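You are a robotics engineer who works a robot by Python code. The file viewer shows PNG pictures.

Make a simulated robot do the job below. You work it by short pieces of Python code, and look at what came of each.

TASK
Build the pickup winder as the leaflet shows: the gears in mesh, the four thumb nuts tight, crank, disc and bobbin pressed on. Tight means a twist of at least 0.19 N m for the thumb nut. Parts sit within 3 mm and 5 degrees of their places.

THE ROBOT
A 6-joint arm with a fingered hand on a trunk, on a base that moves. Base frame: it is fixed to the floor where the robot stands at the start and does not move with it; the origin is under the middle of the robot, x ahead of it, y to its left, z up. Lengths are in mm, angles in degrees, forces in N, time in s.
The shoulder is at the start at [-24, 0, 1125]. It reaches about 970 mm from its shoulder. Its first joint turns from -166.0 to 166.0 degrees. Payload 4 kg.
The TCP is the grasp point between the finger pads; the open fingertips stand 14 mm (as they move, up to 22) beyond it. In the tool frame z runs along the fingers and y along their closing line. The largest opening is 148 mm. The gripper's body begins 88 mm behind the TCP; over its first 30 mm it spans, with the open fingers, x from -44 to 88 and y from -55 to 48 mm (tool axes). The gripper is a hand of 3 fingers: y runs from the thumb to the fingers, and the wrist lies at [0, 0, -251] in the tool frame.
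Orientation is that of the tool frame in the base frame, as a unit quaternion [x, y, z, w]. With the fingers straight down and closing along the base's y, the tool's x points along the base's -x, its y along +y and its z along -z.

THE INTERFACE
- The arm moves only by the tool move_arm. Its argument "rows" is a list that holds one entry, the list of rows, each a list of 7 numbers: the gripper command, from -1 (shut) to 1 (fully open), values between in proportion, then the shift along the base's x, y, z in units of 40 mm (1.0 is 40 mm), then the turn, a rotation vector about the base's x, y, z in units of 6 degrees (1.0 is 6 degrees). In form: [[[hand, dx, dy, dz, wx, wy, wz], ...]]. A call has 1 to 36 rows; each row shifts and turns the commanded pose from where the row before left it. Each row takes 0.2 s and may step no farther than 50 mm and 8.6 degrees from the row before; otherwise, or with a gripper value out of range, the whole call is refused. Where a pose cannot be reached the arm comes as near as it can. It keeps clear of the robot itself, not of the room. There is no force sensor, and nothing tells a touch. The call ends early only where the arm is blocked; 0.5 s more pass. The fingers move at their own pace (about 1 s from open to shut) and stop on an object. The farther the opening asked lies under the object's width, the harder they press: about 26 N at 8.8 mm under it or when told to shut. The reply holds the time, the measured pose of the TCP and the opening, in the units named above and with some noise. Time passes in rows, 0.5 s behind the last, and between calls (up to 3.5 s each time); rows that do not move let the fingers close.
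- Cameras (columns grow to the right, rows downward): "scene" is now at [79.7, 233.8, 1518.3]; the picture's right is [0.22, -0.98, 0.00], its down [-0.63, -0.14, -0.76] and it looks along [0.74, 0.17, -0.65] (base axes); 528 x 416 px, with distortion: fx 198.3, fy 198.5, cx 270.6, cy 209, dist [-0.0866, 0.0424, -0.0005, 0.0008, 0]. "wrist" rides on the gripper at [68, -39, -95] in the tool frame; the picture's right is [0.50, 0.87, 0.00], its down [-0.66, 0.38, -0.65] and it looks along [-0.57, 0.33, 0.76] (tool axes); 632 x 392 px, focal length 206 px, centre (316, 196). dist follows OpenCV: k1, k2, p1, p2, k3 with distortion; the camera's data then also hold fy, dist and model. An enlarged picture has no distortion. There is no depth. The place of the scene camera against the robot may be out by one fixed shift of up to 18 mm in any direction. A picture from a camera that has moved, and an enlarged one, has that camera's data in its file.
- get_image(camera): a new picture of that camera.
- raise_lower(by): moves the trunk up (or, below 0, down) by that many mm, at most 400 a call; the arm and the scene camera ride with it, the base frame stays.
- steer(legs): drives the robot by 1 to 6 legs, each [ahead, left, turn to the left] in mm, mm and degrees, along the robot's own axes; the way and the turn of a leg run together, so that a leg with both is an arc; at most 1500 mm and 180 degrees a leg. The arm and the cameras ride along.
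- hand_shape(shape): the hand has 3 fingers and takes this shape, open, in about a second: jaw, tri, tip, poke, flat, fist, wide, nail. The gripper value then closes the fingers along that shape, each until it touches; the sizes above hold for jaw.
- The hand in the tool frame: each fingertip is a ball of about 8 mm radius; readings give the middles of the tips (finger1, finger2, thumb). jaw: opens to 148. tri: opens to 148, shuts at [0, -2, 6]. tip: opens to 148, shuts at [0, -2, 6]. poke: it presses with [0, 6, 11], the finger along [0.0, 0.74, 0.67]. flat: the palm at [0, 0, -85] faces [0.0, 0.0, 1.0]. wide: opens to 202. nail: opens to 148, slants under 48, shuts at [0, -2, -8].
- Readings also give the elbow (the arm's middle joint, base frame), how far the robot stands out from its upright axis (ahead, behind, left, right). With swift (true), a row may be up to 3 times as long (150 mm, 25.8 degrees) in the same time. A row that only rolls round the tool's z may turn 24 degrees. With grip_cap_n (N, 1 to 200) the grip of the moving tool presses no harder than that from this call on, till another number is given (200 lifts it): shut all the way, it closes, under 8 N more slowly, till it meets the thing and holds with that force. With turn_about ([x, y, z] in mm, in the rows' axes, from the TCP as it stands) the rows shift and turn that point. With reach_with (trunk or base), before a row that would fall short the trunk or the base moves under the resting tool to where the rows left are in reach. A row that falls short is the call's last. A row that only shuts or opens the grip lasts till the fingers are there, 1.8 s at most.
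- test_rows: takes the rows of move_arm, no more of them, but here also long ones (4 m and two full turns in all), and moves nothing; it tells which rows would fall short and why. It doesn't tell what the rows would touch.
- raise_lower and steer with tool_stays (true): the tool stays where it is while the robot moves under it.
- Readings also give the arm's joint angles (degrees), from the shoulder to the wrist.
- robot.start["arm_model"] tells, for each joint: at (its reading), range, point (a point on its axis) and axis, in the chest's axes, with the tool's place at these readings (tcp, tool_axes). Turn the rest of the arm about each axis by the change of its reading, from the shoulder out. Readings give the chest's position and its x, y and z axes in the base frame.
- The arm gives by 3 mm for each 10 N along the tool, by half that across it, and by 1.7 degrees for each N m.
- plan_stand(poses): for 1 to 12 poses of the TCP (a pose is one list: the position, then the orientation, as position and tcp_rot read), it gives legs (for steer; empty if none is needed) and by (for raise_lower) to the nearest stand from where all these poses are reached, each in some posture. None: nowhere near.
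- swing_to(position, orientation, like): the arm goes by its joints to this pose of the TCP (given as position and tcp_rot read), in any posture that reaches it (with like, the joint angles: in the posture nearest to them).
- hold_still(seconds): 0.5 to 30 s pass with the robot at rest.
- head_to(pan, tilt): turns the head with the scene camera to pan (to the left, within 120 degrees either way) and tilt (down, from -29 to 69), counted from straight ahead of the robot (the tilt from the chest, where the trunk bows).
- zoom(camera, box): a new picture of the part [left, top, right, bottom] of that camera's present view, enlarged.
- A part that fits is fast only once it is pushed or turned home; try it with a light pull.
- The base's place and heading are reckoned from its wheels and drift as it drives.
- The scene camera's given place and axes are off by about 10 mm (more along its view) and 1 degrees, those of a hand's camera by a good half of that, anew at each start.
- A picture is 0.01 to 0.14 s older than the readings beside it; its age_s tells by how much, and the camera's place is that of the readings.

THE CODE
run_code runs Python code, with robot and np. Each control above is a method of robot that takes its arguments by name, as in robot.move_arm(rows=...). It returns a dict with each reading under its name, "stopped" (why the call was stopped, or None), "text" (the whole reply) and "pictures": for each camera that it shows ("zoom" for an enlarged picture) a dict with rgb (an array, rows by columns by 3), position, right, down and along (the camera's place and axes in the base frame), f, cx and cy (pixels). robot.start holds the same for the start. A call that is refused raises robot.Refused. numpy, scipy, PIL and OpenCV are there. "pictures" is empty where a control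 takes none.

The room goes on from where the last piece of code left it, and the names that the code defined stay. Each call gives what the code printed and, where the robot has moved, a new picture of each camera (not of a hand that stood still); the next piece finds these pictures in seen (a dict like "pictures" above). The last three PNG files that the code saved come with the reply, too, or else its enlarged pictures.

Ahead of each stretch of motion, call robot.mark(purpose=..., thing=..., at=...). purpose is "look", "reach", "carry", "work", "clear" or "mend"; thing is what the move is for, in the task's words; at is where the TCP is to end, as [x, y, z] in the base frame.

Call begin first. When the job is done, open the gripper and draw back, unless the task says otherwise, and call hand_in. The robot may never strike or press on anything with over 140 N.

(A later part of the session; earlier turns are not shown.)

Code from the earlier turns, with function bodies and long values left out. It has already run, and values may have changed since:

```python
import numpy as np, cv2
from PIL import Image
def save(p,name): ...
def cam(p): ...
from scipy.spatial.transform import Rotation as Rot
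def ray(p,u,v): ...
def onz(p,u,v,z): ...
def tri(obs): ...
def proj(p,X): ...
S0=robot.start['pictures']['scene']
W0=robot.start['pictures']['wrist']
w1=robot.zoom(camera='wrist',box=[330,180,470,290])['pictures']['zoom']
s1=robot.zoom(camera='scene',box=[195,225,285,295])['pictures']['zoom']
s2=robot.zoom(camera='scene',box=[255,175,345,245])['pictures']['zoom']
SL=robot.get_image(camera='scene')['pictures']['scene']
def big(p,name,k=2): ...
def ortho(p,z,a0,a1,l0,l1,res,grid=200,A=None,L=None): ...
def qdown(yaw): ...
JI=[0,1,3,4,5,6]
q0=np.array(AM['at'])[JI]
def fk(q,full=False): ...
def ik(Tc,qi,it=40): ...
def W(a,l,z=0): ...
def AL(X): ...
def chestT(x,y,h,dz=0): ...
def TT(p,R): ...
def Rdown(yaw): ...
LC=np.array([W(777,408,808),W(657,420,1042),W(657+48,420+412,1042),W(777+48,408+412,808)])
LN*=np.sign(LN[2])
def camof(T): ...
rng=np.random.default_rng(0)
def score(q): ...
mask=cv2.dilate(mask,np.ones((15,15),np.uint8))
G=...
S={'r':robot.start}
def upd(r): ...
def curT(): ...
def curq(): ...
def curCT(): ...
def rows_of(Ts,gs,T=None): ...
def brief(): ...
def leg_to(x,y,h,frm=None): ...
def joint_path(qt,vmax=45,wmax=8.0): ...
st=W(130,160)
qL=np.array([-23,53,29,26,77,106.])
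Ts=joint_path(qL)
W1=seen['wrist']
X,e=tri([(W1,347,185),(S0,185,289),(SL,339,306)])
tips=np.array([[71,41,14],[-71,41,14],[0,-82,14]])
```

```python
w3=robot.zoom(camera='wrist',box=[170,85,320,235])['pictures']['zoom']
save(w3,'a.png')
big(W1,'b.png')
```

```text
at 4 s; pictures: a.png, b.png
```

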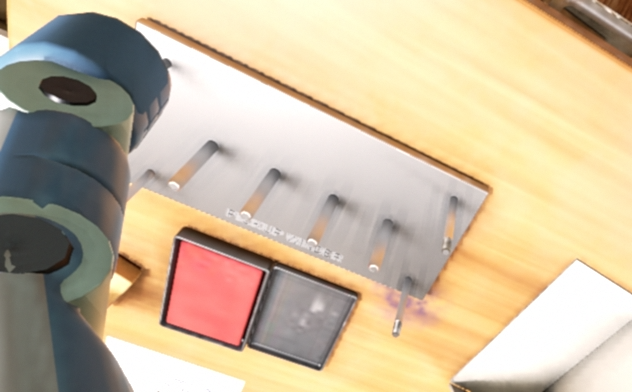

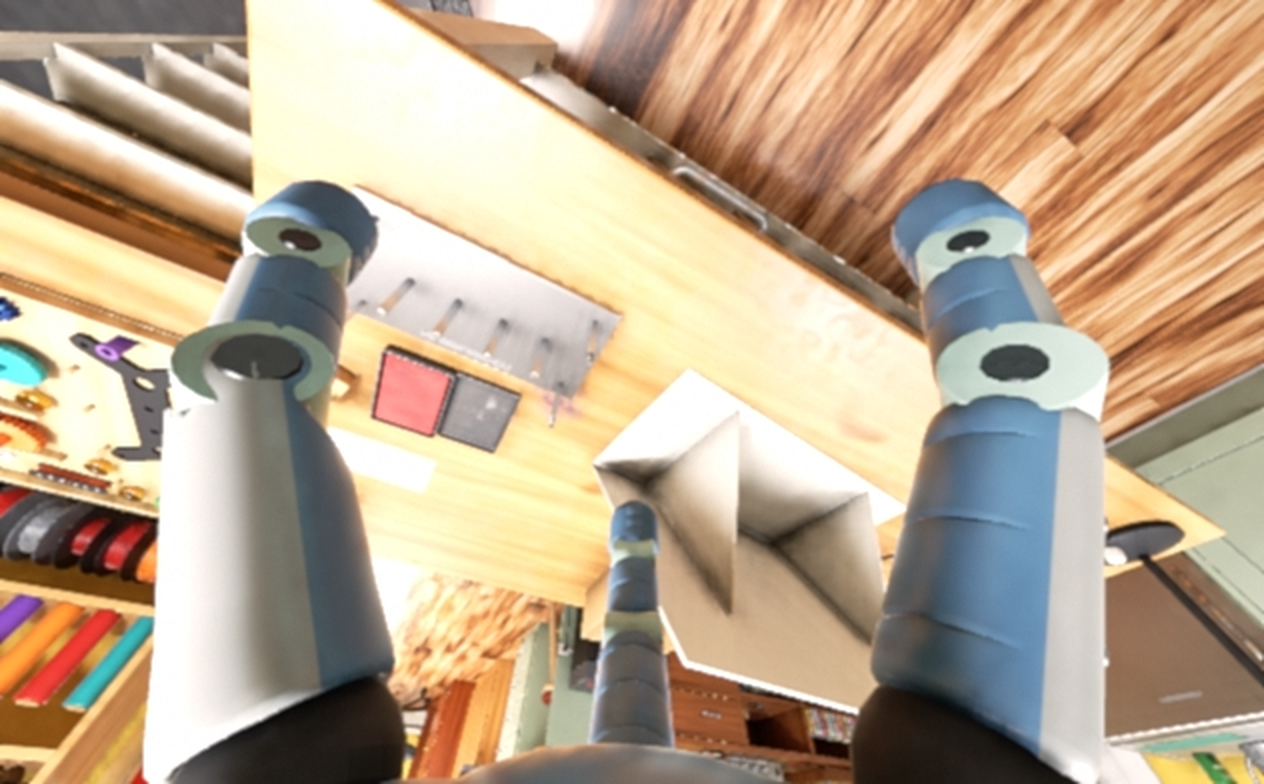

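```python
Q={'shaft1':[(w3,175,185),(w1,253,224),(s1,336,212)],'shaft4':[(w3,374,266),(w1,450,235),(s1,147,245)],'near left':[(w3,488,192),(w1,533,113),(s1,79,387)],'near right':[(w3,136,22),(w1,176,88),(s1,429,318)],'stud fl':[(w3,396,334),(w1,476,290),(s1,93,194)]}
for k,v in Q.items():
    for idx in [(0,1),(0,2),(1,2)]:
        X,e=tri([v[i] for i in idx]);print(k,idx,AL(X).round(1),e)
```

```text
shaft1 (0, 1) [635.8 156.5 865.7] [2.5, 2.5]
shaft1 (0, 2) [630.5 157.3 865.6] [2.0, 2.0]
shaft1 (1, 2) [628.5 154.5 870.5] [3.7, 3.7]
shaft4 (0, 1) [630.6 283.  869.5] [2.1, 2.1]
shaft4 (0, 2) [621.1 281.3 877.2] [1.2, 1.2]
shaft4 (1, 2) [626.3 279.9 872.8] [2.4, 2.4]
near left (0, 1) [572.1 336.6 813.1] [1.9, 1.9]
near left (0, 2) [558.3 330.8 833.1] [1.4, 1.4]
near left (1, 2) [569.  333.1 816.1] [2.2, 2.2]
near right (0, 1) [578.4 102.  807.4] [1.2, 1.2]
near right (0, 2) [573.3 104.3 809.5] [2.5, 2.5]
near right (1, 2) [574.5 102.5 808.8] [3.6, 3.6]
stud fl (0, 1) [674.  318.3 879.6] [2.7, 2.7]
stud fl (0, 2) [652.2 312.4 897.6] [1.6, 1.6]
stud fl (1, 2) [665.8 312.3 885. ] [3.1, 3.1]
at 4 s; pictures: none, as the robot has not moved
```

```python
CT=curCT();out=[];qa=curq()
for k in range(12000):
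    q=np.array([rng.uniform(-50,0),rng.uniform(35,85),rng.uniform(18,45),rng.uniform(-70,70),rng.uniform(-20,100),rng.uniform(-165,165)]) if (k<6000 or not out) else out[rng.integers(min(10,len(out)))][1]+rng.normal(0,1,6)*np.array([2,2,2,6,6,8])*rng.uniform(0.2,1)
    if q[2]<16 or abs(q[5])>165 or q[4]>108:continue
    T=CT@fk(q);c=camof(T)
    if (T[2,3]+tips@T[2,:3]).min()<1108 or ((G-c['position'])@c['along']).min()<50:continue
    uv=proj(c,G).round().astype(int)
    ins=(uv[:,0]>8)&(uv[:,0]<624)&(uv[:,1]>8)&(uv[:,1]<384)
    bad=(~ins).sum()+mask[uv[ins,1],uv[ins,0]].sum()
    v=c['position']-G;d=np.linalg.norm(v,axis=1);res=(d/np.maximum(0.05,(v@LN)/d)).max()
    out.append((bad+res/100+np.abs(q-qa).sum()/200,q,bad,res));out.sort(key=lambda t:t[0]);out=out[:30]
s,qL,bad,res=out[0];T=CT@fk(qL);c=camof(T)
print(round(s,2),bad,round(res),qL.round(0),AL(T[:3,3]).round(0),AL(c['position']).round(0),AL(T[:3,2]).round(2),proj(c,LC).round(0).tolist())
Ts=joint_path(qL);n=len(Ts)
for i,T in enumerate(Ts): T[2,3]+=28*np.sin(np.pi*(i+1)/n)
for T in Ts[4::2]:
    print([AL(T[:3,3]+T[:3,:3]@t).round(0).tolist() for t in tips])
print(robot.test_rows(rows=[rows_of(Ts,[1]*len(Ts))])['text'])
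```

```text
13.54 0.0 1156 [-23.  53.  21.  21.  71. 126.] [ 809.  547. 1167.] [ 855.  509. 1273.] [ 0.27  0.53 -0.81] [[452.0, 198.0], [409.0, 325.0], [191.0, 156.0], [290.0, 106.0]]
[[441.0, 364.0, 1068.0], [578.0, 327.0, 1070.0], [478.0, 227.0, 1064.0]]
[[493.0, 397.0, 1085.0], [617.0, 329.0, 1086.0], [496.0, 255.0, 1076.0]]
[[551.0, 429.0, 1105.0], [653.0, 330.0, 1101.0], [517.0, 292.0, 1088.0]]
[[609.0, 454.0, 1123.0], [681.0, 332.0, 1112.0], [540.0, 332.0, 1099.0]]
[[664.0, 473.0, 1141.0], [702.0, 338.0, 1120.0], [565.0, 375.0, 1111.0]]
[[714.0, 486.0, 1156.0], [717.0, 347.0, 1124.0], [594.0, 418.0, 1123.0]]
[[759.0, 493.0, 1168.0], [726.0, 362.0, 1126.0], [625.0, 460.0, 1136.0]]
[[797.0, 497.0, 1176.0], [732.0, 381.0, 1125.0], [658.0, 500.0, 1150.0]]
[[828.0, 497.0, 1179.0], [735.0, 405.0, 1124.0], [692.0, 535.0, 1164.0]]
[[851.0, 496.0, 1178.0], [736.0, 433.0, 1123.0], [726.0, 564.0, 1177.0]]
[[866.0, 495.0, 1173.0], [737.0, 465.0, 1123.0], [760.0, 588.0, 1190.0]]
[[874.0, 496.0, 1163.0], [737.0, 497.0, 1124.0], [791.0, 605.0, 1200.0]]
[[875.0, 498.0, 1153.0], [738.0, 523.0, 1126.0], [812.0, 614.0, 1205.0]]
[[873.0, 499.0, 1144.0], [738.0, 538.0, 1125.0], [824.0, 618.0, 1204.0]]
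[[872.0, 500.0, 1138.0], [738.0, 543.0, 1121.0], [828.0, 619.0, 1201.0]]
every row is in reach
fingertips at the last pose, as now bent (base frame): [[585.0, 814.0, 1145.0], [445.0, 797.0, 1129.0], [495.0, 904.0, 1208.0]]
at 4 s; pictures: scene, wrist
```

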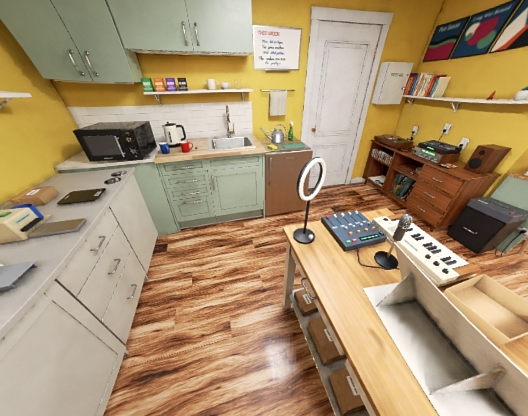

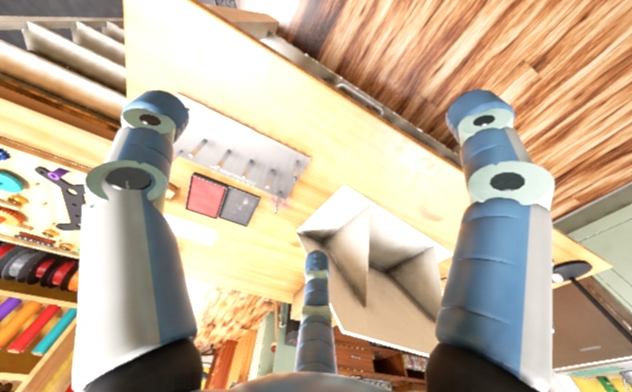

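```python
robot.mark(purpose='look',thing='leaflet',at=[float(v) for v in Ts[-1][:3,3]])
Tgoal=Ts[-1]
r=upd(robot.move_arm(rows=[rows_of(Ts,[1]*len(Ts))]));brief();print(Tgoal[:3,3],r['pictures'].keys())
W2=robot.get_image(camera='wrist')['pictures']['wrist'];big(W2,'a.png')
```

```text
t 11.1 pos [507.7, 833.7, 1166.5] AL [ 808.7  546.7 1166.5] zaxis [ 0.019  0.59  -0.807] yaw -170.7 w 147.8 q [-22.9  53.5  20.5  21.1  71.8 126. ] base [56.2, 205.7, 24.8]
[ 508.02   833.888 1164.514] dict_keys([])
at 11 s; pictures: scene, wrist, a.png
```

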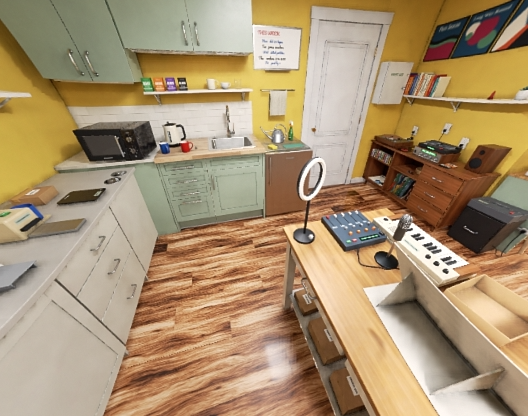

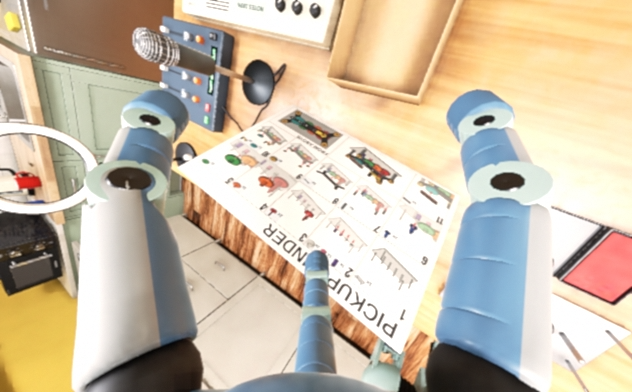

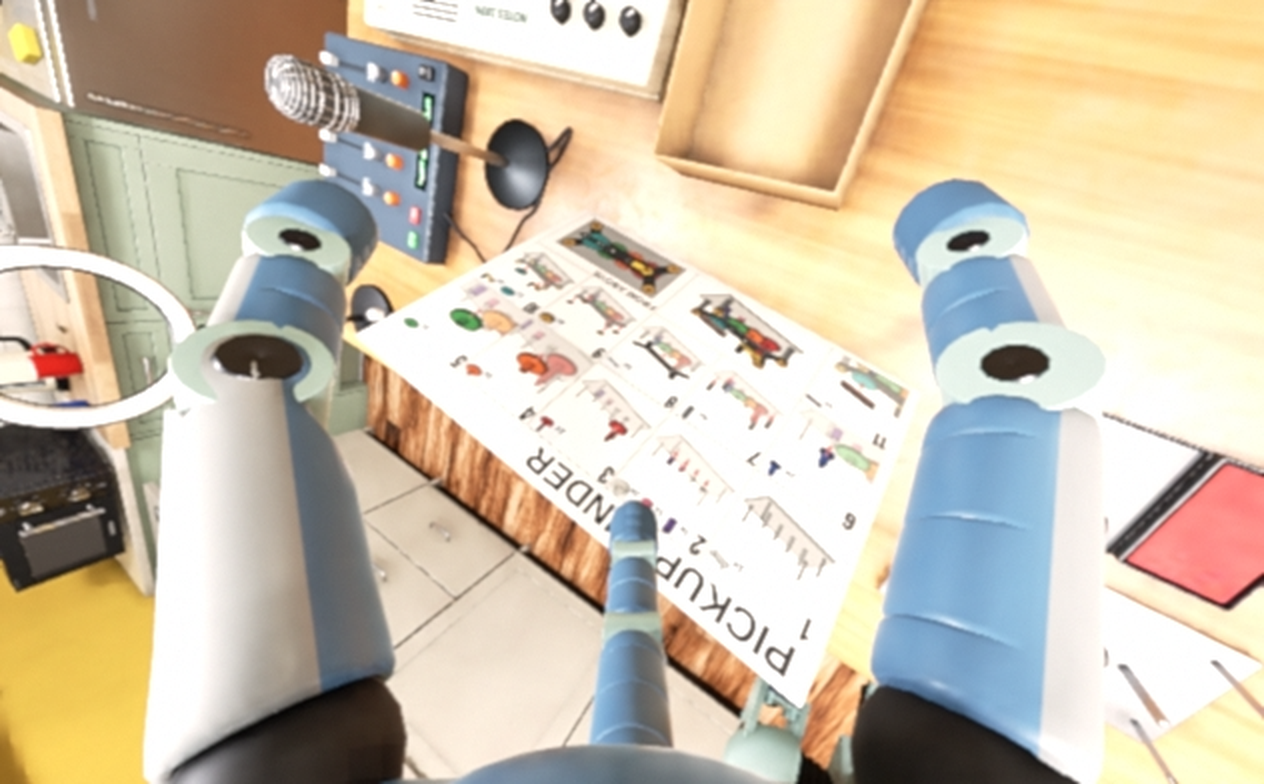

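```python
def zoomp(camera,box): return robot.zoom(camera=camera,box=[float(b) for b in box])['pictures']['zoom']
def Kof(p): return np.array([[p['f'],0,p['cx']],[0,p['f'],p['cy']],[0,0,1.]])
sc=6
Hl=cv2.getPerspectiveTransform(np.float32([[0,0],[420*sc,0],[420*sc,297*sc],[0,297*sc]]),np.float32([[402,354],[172,168],[298,109],[461,196]]))
acc=np.zeros((297*sc,420*sc,3));wt=np.zeros((297*sc,420*sc));tiles=[]
for x in range(165,440,52):
    for y in range(100,330,32):
        uv=cv2.perspectiveTransform(np.float32([[[x+52,y+32]]]),np.linalg.inv(Hl))[0,0]/sc
        if not(-40<uv[0]<460 and -30<uv[1]<340):continue
        z=zoomp('wrist',[x,y,x+105,y+65]);tiles.append(z)
        H=Kof(z)@np.linalg.inv(Kof(W2))@Hl
        im=cv2.warpPerspective(z['rgb'].astype(np.float32),H,(420*sc,297*sc),flags=cv2.INTER_CUBIC|cv2.WARP_INVERSE_MAP)
        h,w=z['rgb'].shape[:2];m=np.outer(np.hanning(h),np.hanning(w)).astype(np.float32);m[:3]=0;m[-3:]=0;m[:,:3]=0;m[:,-3:]=0
        m=cv2.warpPerspective(m,H,(420*sc,297*sc),flags=cv2.INTER_LINEAR|cv2.WARP_INVERSE_MAP)
        acc+=im*m[...,None];wt+=m
LEAF=np.clip(acc/np.maximum(wt,1e-9)[...,None],0,255).astype(np.uint8);print(len(tiles),tiles[0]['f'])
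Image.fromarray(LEAF).save('leaf_full.png')
Image.fromarray(LEAF).resize((1680,1188),Image.LANCZOS).save('a.png')
```

```text
31 1239.8
at 11 s; pictures: a.png
```

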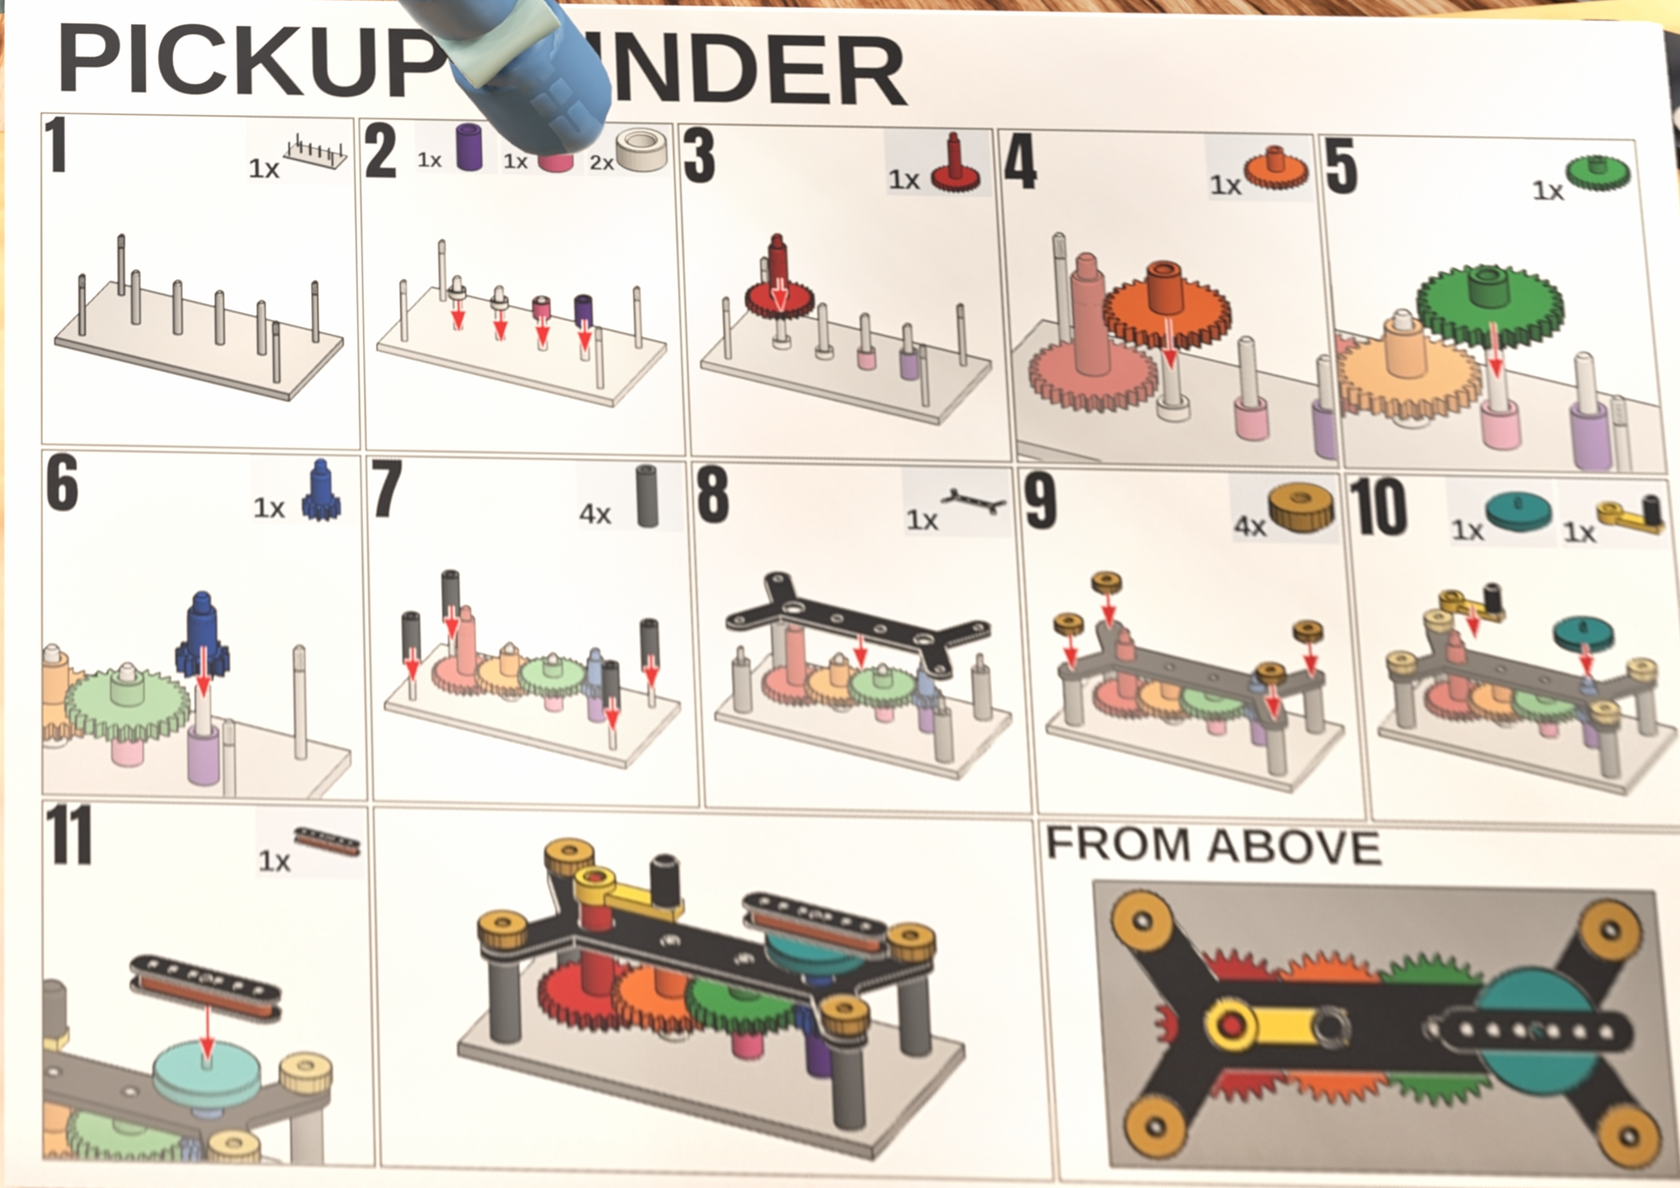

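```python
im=Image.fromarray(LEAF)
im.crop((40,160,1500,700)).save('a.png')
im.crop((1490,180,2520,1260)).resize((1442,1512),Image.LANCZOS).save('b.png')
im.crop((560,1200,2520,1782)).save('c.png')
```

```text
at 11 s; pictures: a.png, b.png, c.png
```

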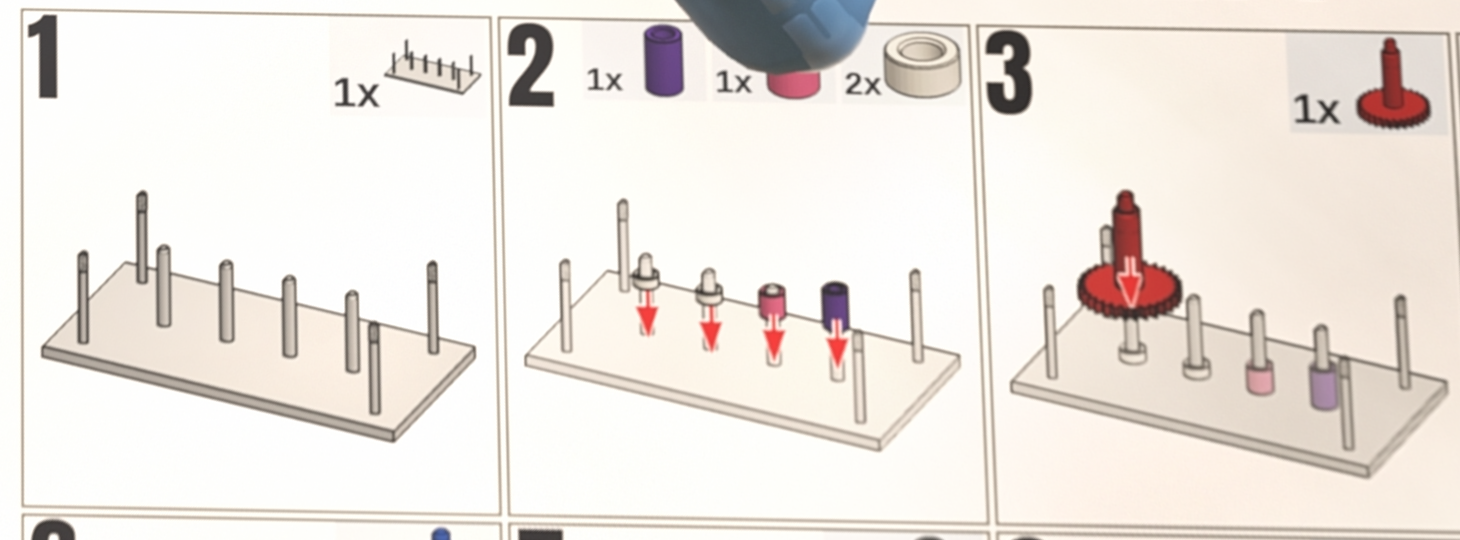

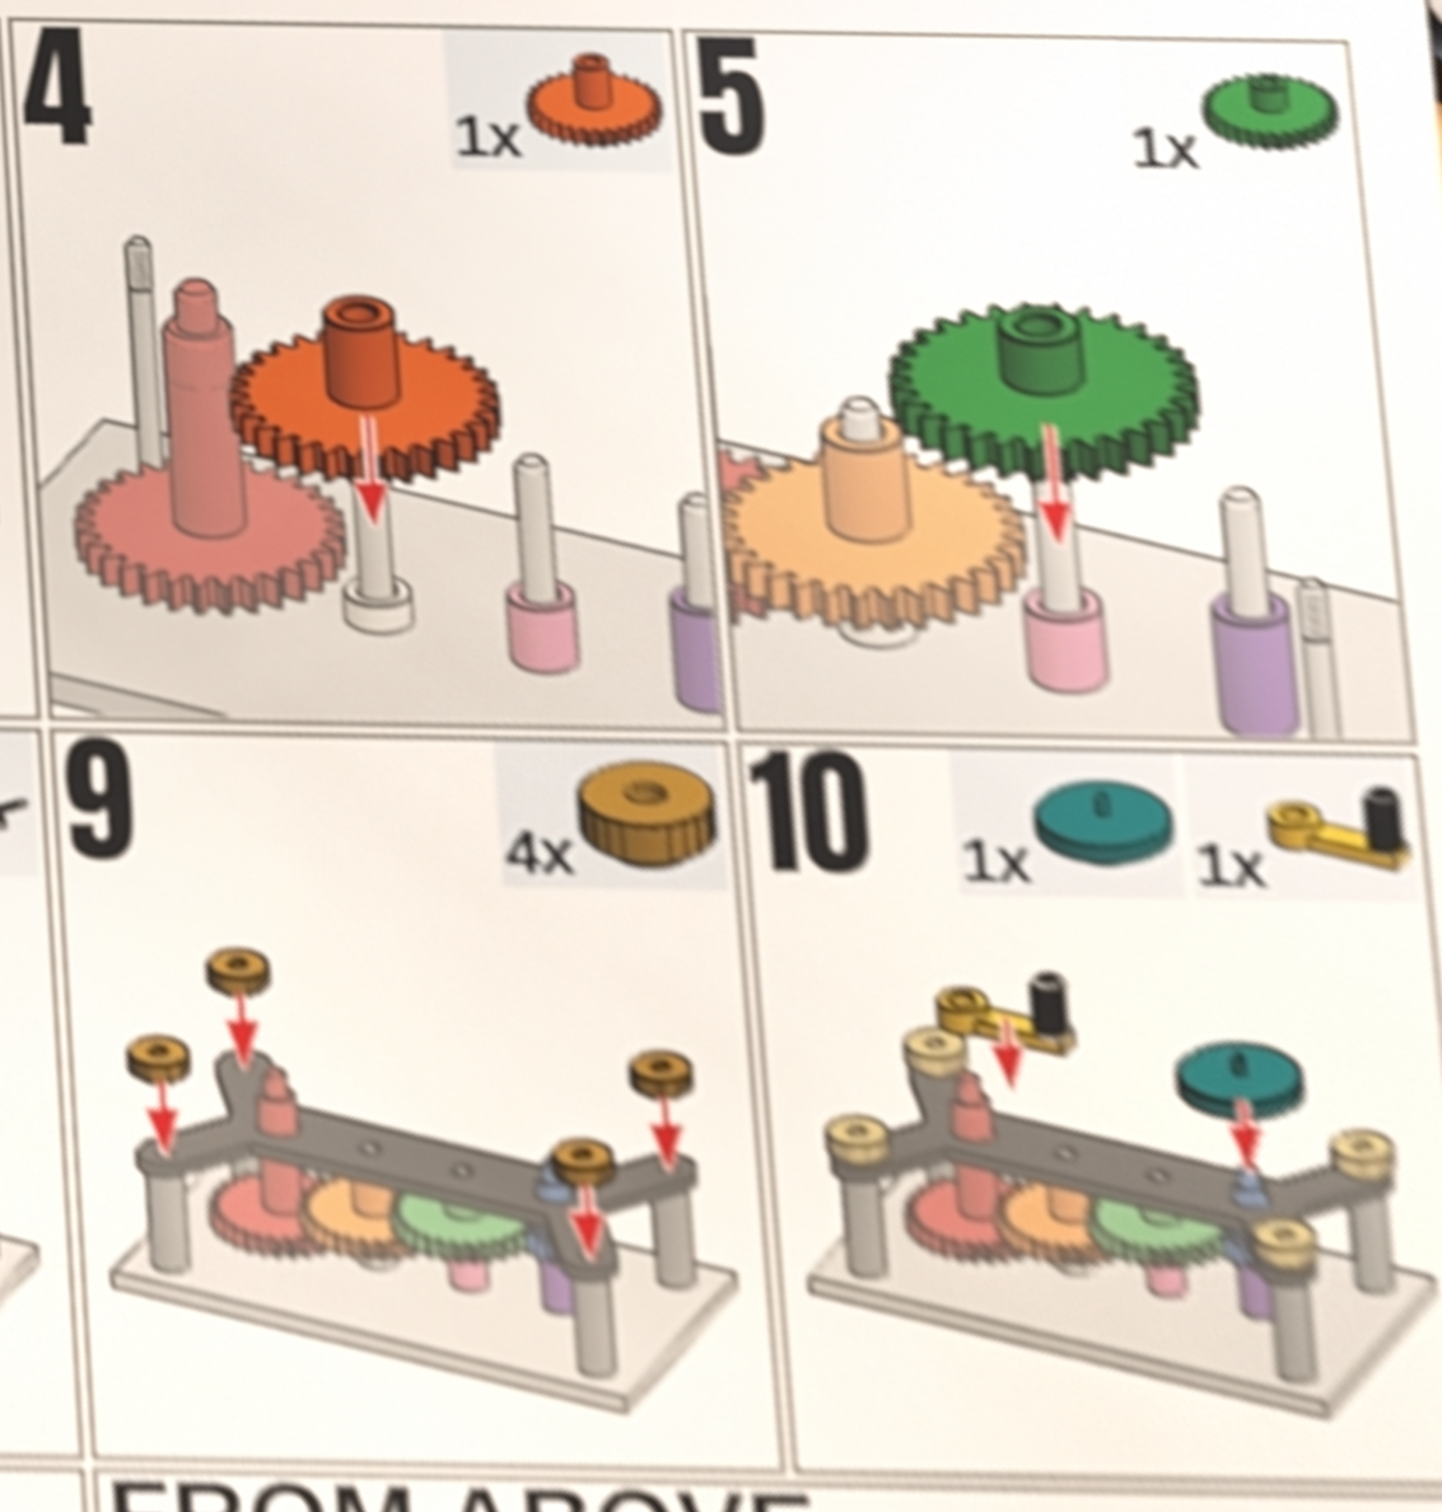

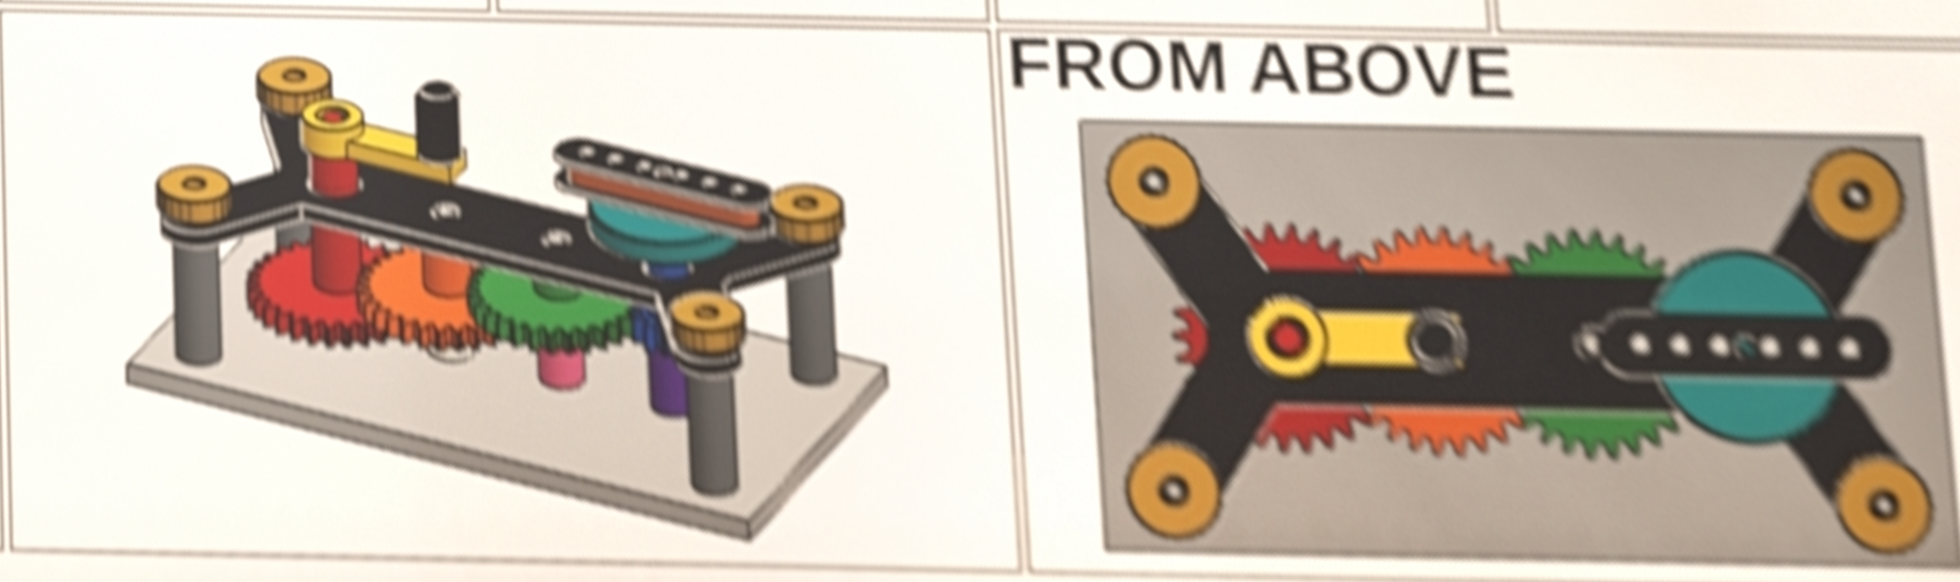

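```python
robot.mark(purpose='look',thing='parts tray and the floor round it')
upd(robot.head_to(pan=-40,tilt=48))
S2=robot.get_image(camera='scene')['pictures']['scene'];big(S2,'a.png');print(cam(S2))
Image.fromarray(np.hstack([ortho(S2,0,-400,1400,-1400,400,3,200),ortho(S2,803,-400,1400,-1400,400,3,200)])).save('b.png')
```

```text
{'position': array([  41.3,  357.3, 1504.1]), 'right': array([-0.264, -0.965,  0.   ]), 'down': array([-0.717,  0.196, -0.669]), 'along': array([ 0.645, -0.176, -0.743]), 'f': 198.3, 'cx': 270.6, 'cy': 209.0, 'fy': 198.5, 'dist': array([-0.087,  0.042, -0.001,  0.001,  0.   ]), 'model': 'radial', 'age_s': 0.045}
at 13 s; pictures: scene, wrist, a.png, b.png
```

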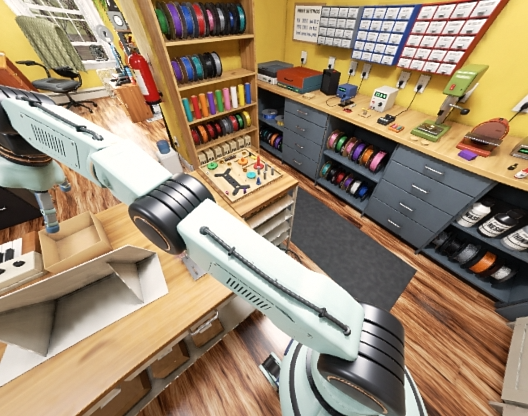

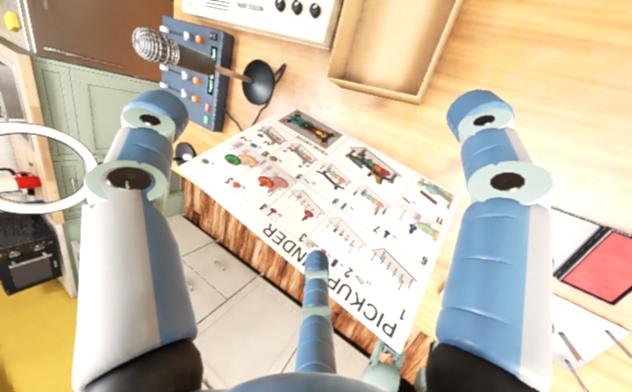

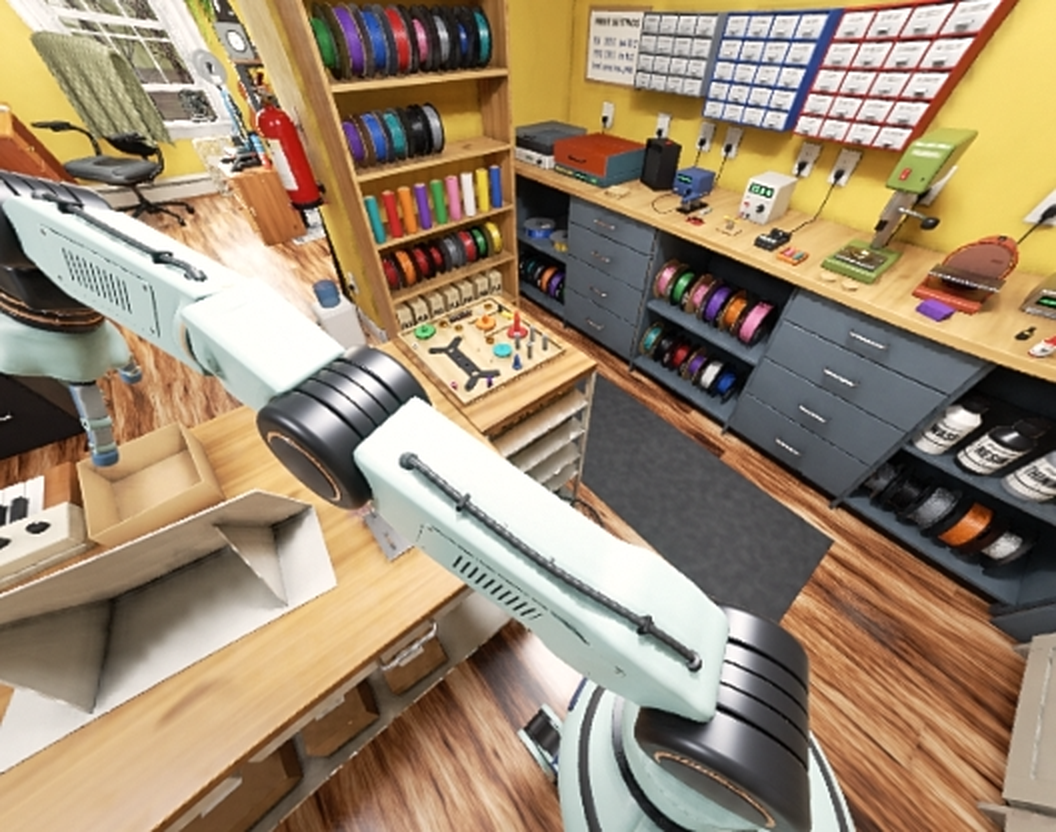

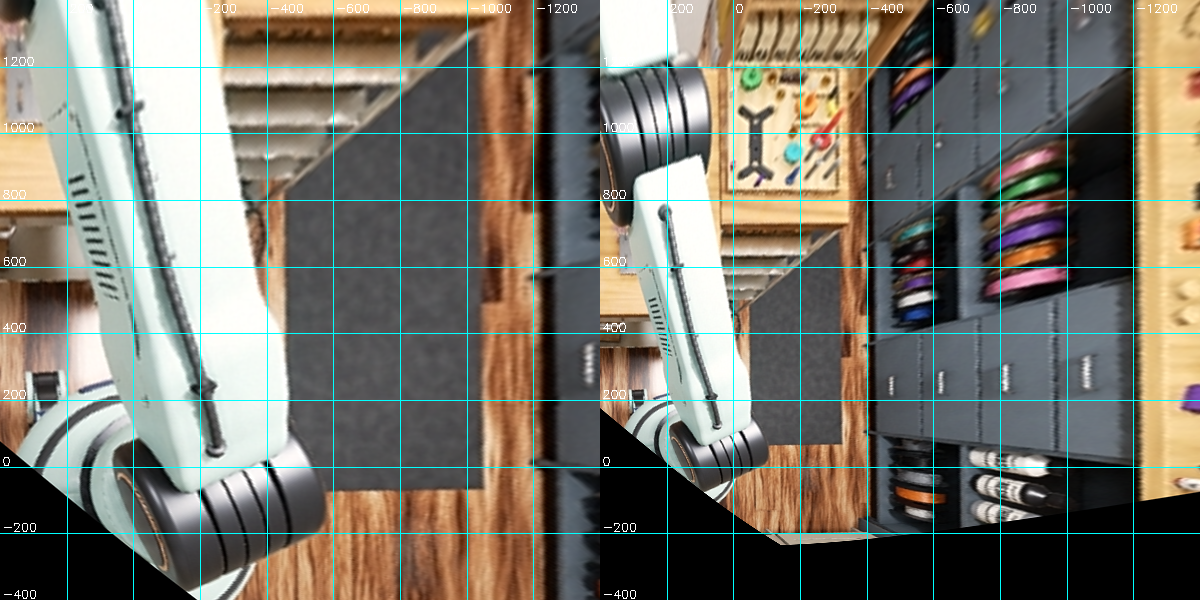

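```python
def stand_of(r):
    if r.get('legs') is None:return None
    x,y,h=S['r']['robot x, y, heading']
    for ah,le,tu in r['legs']:
        a=np.radians(h+tu/2);k=np.sinc(np.radians(tu)/2/np.pi);x+=k*(ah*np.cos(a)-le*np.sin(a));y+=k*(ah*np.sin(a)+le*np.cos(a));h+=tu
    return AL([x,y,0])[:2].round(0),round(h-24.6),r['by']
for pr in [[(1000,-400)],[(1000,-700)],[(1300,-700)],[(1600,-700)],[(1130,-280)],[(1130,-60)],[(1060,-210)],[(1000,-250)],[(945,-70)],[(900,-250)],[(830,-80)],[(630,217),(945,-70)],[(630,155),(1000,-250)]]:
    r=robot.plan_stand(poses=[list(W(a,l,830))+list(qdown(24.6)) for a,l in pr])
    print(pr,stand_of(r))
t1=zoomp('scene',[195,140,290,210]);save(t1,'a.png')
t2=zoomp('scene',[240,170,430,330]);save(t2,'b.png')
t3=zoomp('scene',[230,310,400,416]);save(t3,'c.png')
```

```text
[(1000, -400)] None
[(1000, -700)] None
[(1300, -700)] None
[(1600, -700)] None
[(1130, -280)] None
[(1130, -60)] None
[(1060, -210)] None
[(1000, -250)] None
[(945, -70)] None
[(900, -250)] (array([ 289., -436.]), -60, 0.0)
[(830, -80)] (array([213., -61.]), 0, 0.0)
[(630, 217), (945, -70)] None
[(630, 155), (1000, -250)] None
at 13 s; pictures: scene, wrist, a.png, b.png, c.png
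```

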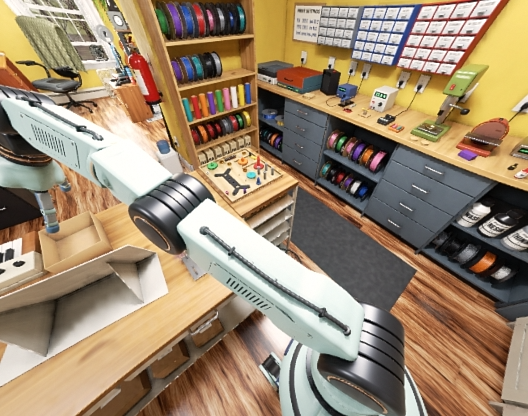

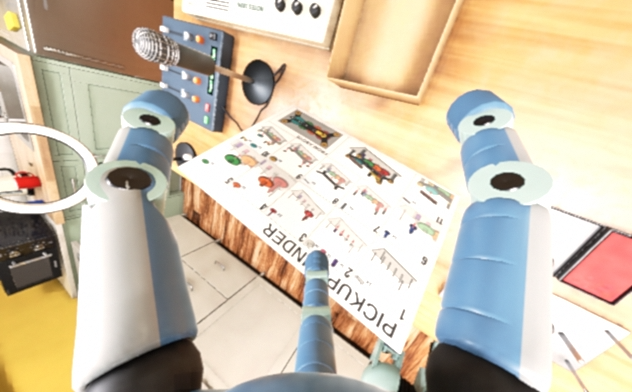

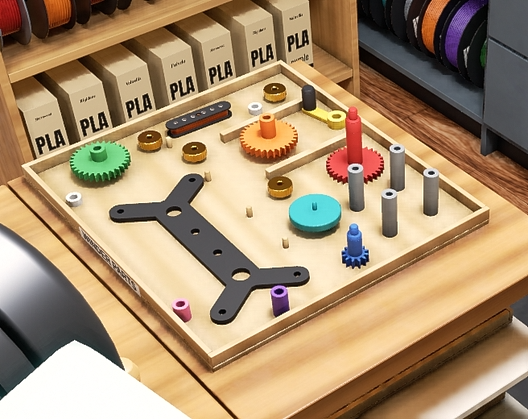

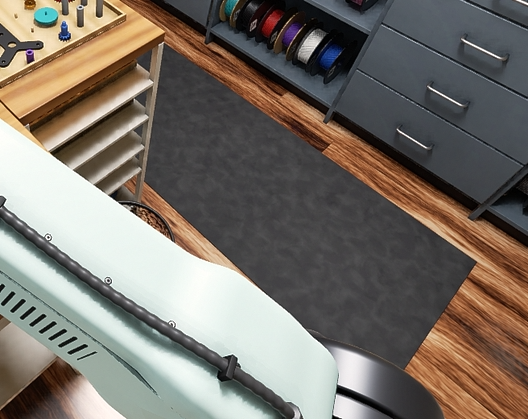

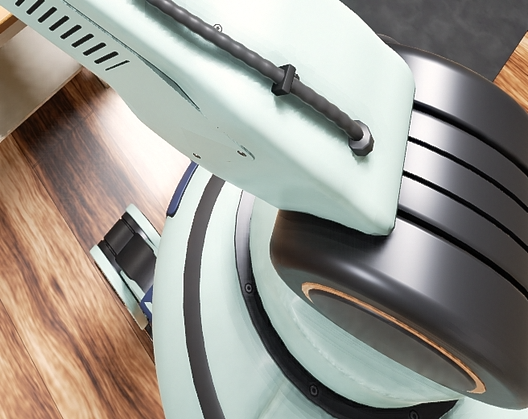

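```python
for a,l in [(0,1200),(0,1500),(0,1800),(-300,-600),(0,-700),(0,-1000),(0,-1150),(300,-700),(300,-1000),(300,-1150),(600,-700),(600,-1000),(600,-1150),(800,-700),(900,-600),(950,-500),(950,-400),(950,-300),(950,-200),(1130,300)]:
    r=robot.plan_stand(poses=[list(W(a,l,1000))+list(qdown(24.6))])
    print((a,l),stand_of(r))
```

```text
(0, 1200) (array([-90., 688.]), 0, 0.0)
(0, 1500) (array([-91., 988.]), 0, 0.0)
(0, 1800) (array([ -92., 1288.]), 0, 0.0)
(-300, -600) (array([ -12., -137.]), 0, 0.0)
(0, -700) (array([  63., -137.]), 0, 0.0)
(0, -1000) (array([-161., -512.]), 0, 0.0)
(0, -1150) (array([-160., -662.]), 0, 0.0)
(300, -700) (array([ 138., -211.]), 0, 0.0)
(300, -1000) (array([ -85., -662.]), 0, 0.0)
(300, -1150) (array([ -85., -812.]), 0, 0.0)
(600, -700) (array([ 214., -361.]), 0, 0.0)
(600, -1000) (array([ 289., -436.]), 90, 0.0)
(600, -1150) None
(800, -700) (array([ 289., -436.]), 90, 0.0)
(900, -600) (array([ 289., -436.]), -60, 0.0)
(950, -500) (array([ 289., -436.]), 90, 0.0)
(950, -400) (array([ 289., -436.]), -60, 0.0)
(950, -300) (array([ 289., -436.]), -90, 0.0)
(950, -200) None
(1130, 300) None
at 13 s; pictures: scene, wrist
```

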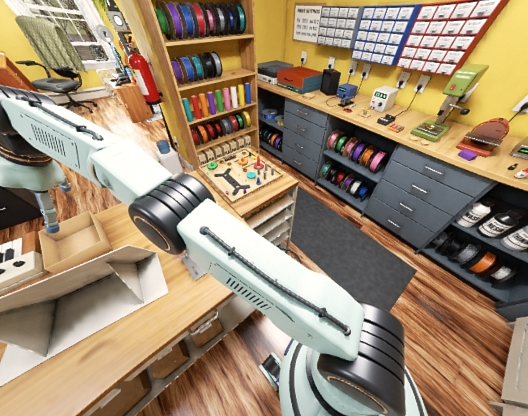

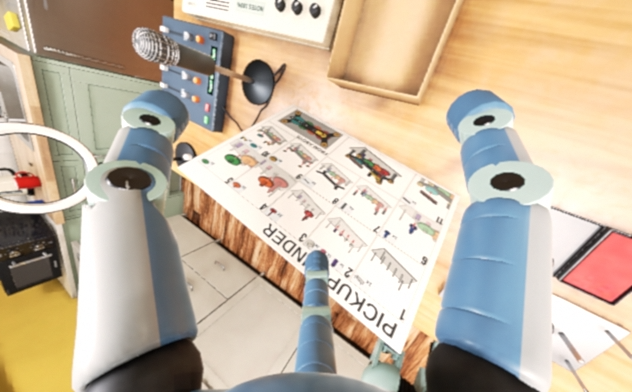

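```python
print(S['r']['text'])
parts={'green':((117,89),(98,146)),'white1':((77,129),(73,196)),'white2':((291,91),(255,105)),'pink':((121,266),(180,302)),'purple':((220,287),(280,290)),
'orange':((291,105),(267,116)),'red':((378,126),(352,109)),'blue':((327,246),(355,226)),'disc':((300,211),(314,204)),
'nutA':((173,92),(149,136)),'nutB':((209,115),(194,147)),'nutC':((319,79),(274,88)),'nutD':((277,176),(280,182)),
'post1':((357,186),(356,167)),'post2':((411,177),(397,147)),'post3':((379,226),(391,191)),'post4':((436,217),(431,172)),
'br near':((195,257),(241,273)),'br far':((162,171),(175,211)),'knob':((349,89),(308,87)),'crankhub':((369,124),(336,114)),'bobbin':((231,85),(198,119)),
'tray nr':((490,275),(490,209)),'tray nl':((120,333),(211,360)),'tray fl':((45,84),(22,164)),'tray fr':((336,54),(281,60))}
for k,(u,v) in parts.items():
    X,e=tri([(s2,*u),(t1,*v)]);print(k,AL(X).round(0),e, AL(onz(t1,*v,830)).round(0),AL(onz(s2,*u,830)).round(0))
print('cab corner',AL(onz(t2,165,33,803)),'leg foot',AL(onz(t2,136,198,0)),'basket rim',AL(onz(t2,174,238,300)))
print('wheel',[AL(onz(t3,u,v,z)).round(0) for u,v,z in [(132,205,80),(90,250,80),(143,328,80),(190,163,250),(168,215,250)]])
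for u,v in [(273,97),(287,98),(280,111),(280,75),(250,110),(311,112),(280,143)]: print((u,v),AL(onz(W0,u,v,0)).round(0),AL(onz(W0,u,v,300)).round(0))
for u,v in [(303,328),(289,320),(330,320),(310,294),(310,347)]: print((u,v),AL(onz(S0,u,v,0)).round(0),AL(onz(S0,u,v,300)).round(0))
```

```text
time_s: 13.4
position: [507.7, 833.6, 1166.5]
tcp_rot: [0.948, 0.075, 0.035, -0.307]
width: 147.8
shape: jaw
fingertips: [[71.3, 41.1, 6.0], [-71.1, 41.6, 6.0], [0.0, -82.0, 6.1]]
joint angles: [-22.9, 53.5, 0.0, 20.5, 21.1, 71.8, 126.0]
elbow: [272.9, 444.4, 1278.3]
trunk travel left (down, up): [-275.0, 42.0]
robot x, y, heading: [56.3, 205.7, 24.8]
stands out: [748.0, 278.0, 465.0, 260.0]
chest position: [7.4, 181.8, 1128.4]
chest axes: [[0.9005, 0.4143, -0.1323], [-0.4179, 0.9085, 0.0], [0.1202, 0.0553, 0.9912]]
head pan, tilt: [-40.0, 48.0]
green [1200.  -70.  789.] [3.8, 3.8] [1148.  -49.  830.] [1136.  -55.  830.]
white1 [1183.  -20.  754.] [3.9, 3.9] [1088.   12.  830.] [1076.   -0.  830.]
white2 [1206. -280.  752.] [3.9, 3.9] [1106. -221.  830.] [1095. -232.  830.]
pink [938. -13. 772.] [3.7, 3.7] [883.  11. 830.] [874.   2. 830.]
purple [875. -90. 788.] [2.8, 2.8] [838. -68. 830.] [831. -74. 830.]
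orange [1123. -246.  794.] [2.9, 2.9] [1080. -219.  830.] [1071. -223.  830.]
red [1037. -305.  820.] [4.0, 4.0] [1031. -299.  830.] [1018. -296.  830.]
blue [ 898. -201.  796.] [2.5, 2.5] [ 868. -177.  830.] [ 861. -182.  830.]
disc [ 978. -206.  772.] [3.9, 3.9] [ 921. -167.  830.] [ 911. -175.  830.]
nutA [1223. -142.  759.] [3.7, 3.7] [1130. -100.  830.] [1119. -111.  830.]
nutB [1160. -166.  767.] [3.3, 3.3] [1081. -127.  830.] [1072. -136.  830.]
nutC [1230. -324.  746.] [3.8, 3.8] [1121. -257.  830.] [1109. -268.  830.]
nutD [1043. -205.  766.] [3.3, 3.3] [ 973. -162.  830.] [ 964. -171.  830.]
post1 [ 972. -259.  800.] [3.3, 3.3] [ 943. -237.  830.] [ 934. -240.  830.]
post2 [ 973. -317.  800.] [2.7, 2.7] [ 943. -292.  830.] [ 936. -295.  830.]
post3 [ 892. -245.  820.] [4.3, 4.3] [ 888. -239.  830.] [ 876. -237.  830.]
post4 [ 911. -314.  802.] [3.6, 3.6] [ 887. -291.  830.] [ 877. -293.  830.]
br near [946. -88. 762.] [3.7, 3.7] [881. -53. 830.] [871. -64. 830.]
br far [1085.  -93.  757.] [2.5, 2.5] [1001.  -54.  830.] [994. -66. 830.]
knob [1155. -327.  782.] [4.0, 4.0] [1098. -287.  830.] [1085. -292.  830.]
crankhub [1118. -339.  758.] [3.8, 3.8] [1034. -279.  830.] [1023. -289.  830.]
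bobbin [1258. -226.  730.] [1.8, 1.8] [1123. -158.  830.] [1118. -174.  830.]
tray nr [ 854. -349.  770.] [2.3, 2.3] [ 802. -297.  830.] [ 796. -306.  830.]
tray nl [846.   9. 779.] [2.4, 2.4] [803.  30. 830.] [797.  21. 830.]
tray fl [1255.    2.  768.] [3.1, 3.1] [1171.   27.  830.] [1161.   17.  830.]
tray fr [1243. -347.  771.] [4.2, 4.2] [1164. -297.  830.] [1151. -304.  830.]
cab corner [ 726.003 -341.402  803.   ] leg foot [ 788.228 -381.211    0.   ] basket rim [ 516.927 -238.148  300.   ]
wheel [array([279., 217.,  80.]), array([278., 321.,  80.]), array([135., 314.,  80.]), array([248., 109., 250.]), array([218., 190., 250.])]
(273, 97) [ 600. -225.    0.] [ 513. -174.  300.]
(287, 98) [ 598. -152.    0.] [ 512. -121.  300.]
(280, 111) [ 668. -190.    0.] [ 564. -148.  300.]
(280, 75) [ 495. -187.    0.] [ 436. -146.  300.]
(250, 110) [ 679. -352.    0.] [ 571. -268.  300.]
(311, 112) [657. -21.   0.] [556. -24. 300.]
(280, 143) [ 858. -193.    0.] [ 704. -151.  300.]
(303, 328) [ 603. -146.    0.] [517. -82. 300.]
(289, 320) [676. -65.   0.] [576. -16. 300.]
(330, 320) [ 611. -355.    0.] [ 524. -249.  300.]
(310, 294) [ 831. -282.    0.] [ 700. -191.  300.]
(310, 347) [ 481. -154.    0.] [419. -88. 300.]
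at 13 s; pictures: none, as the robot has not moved
```

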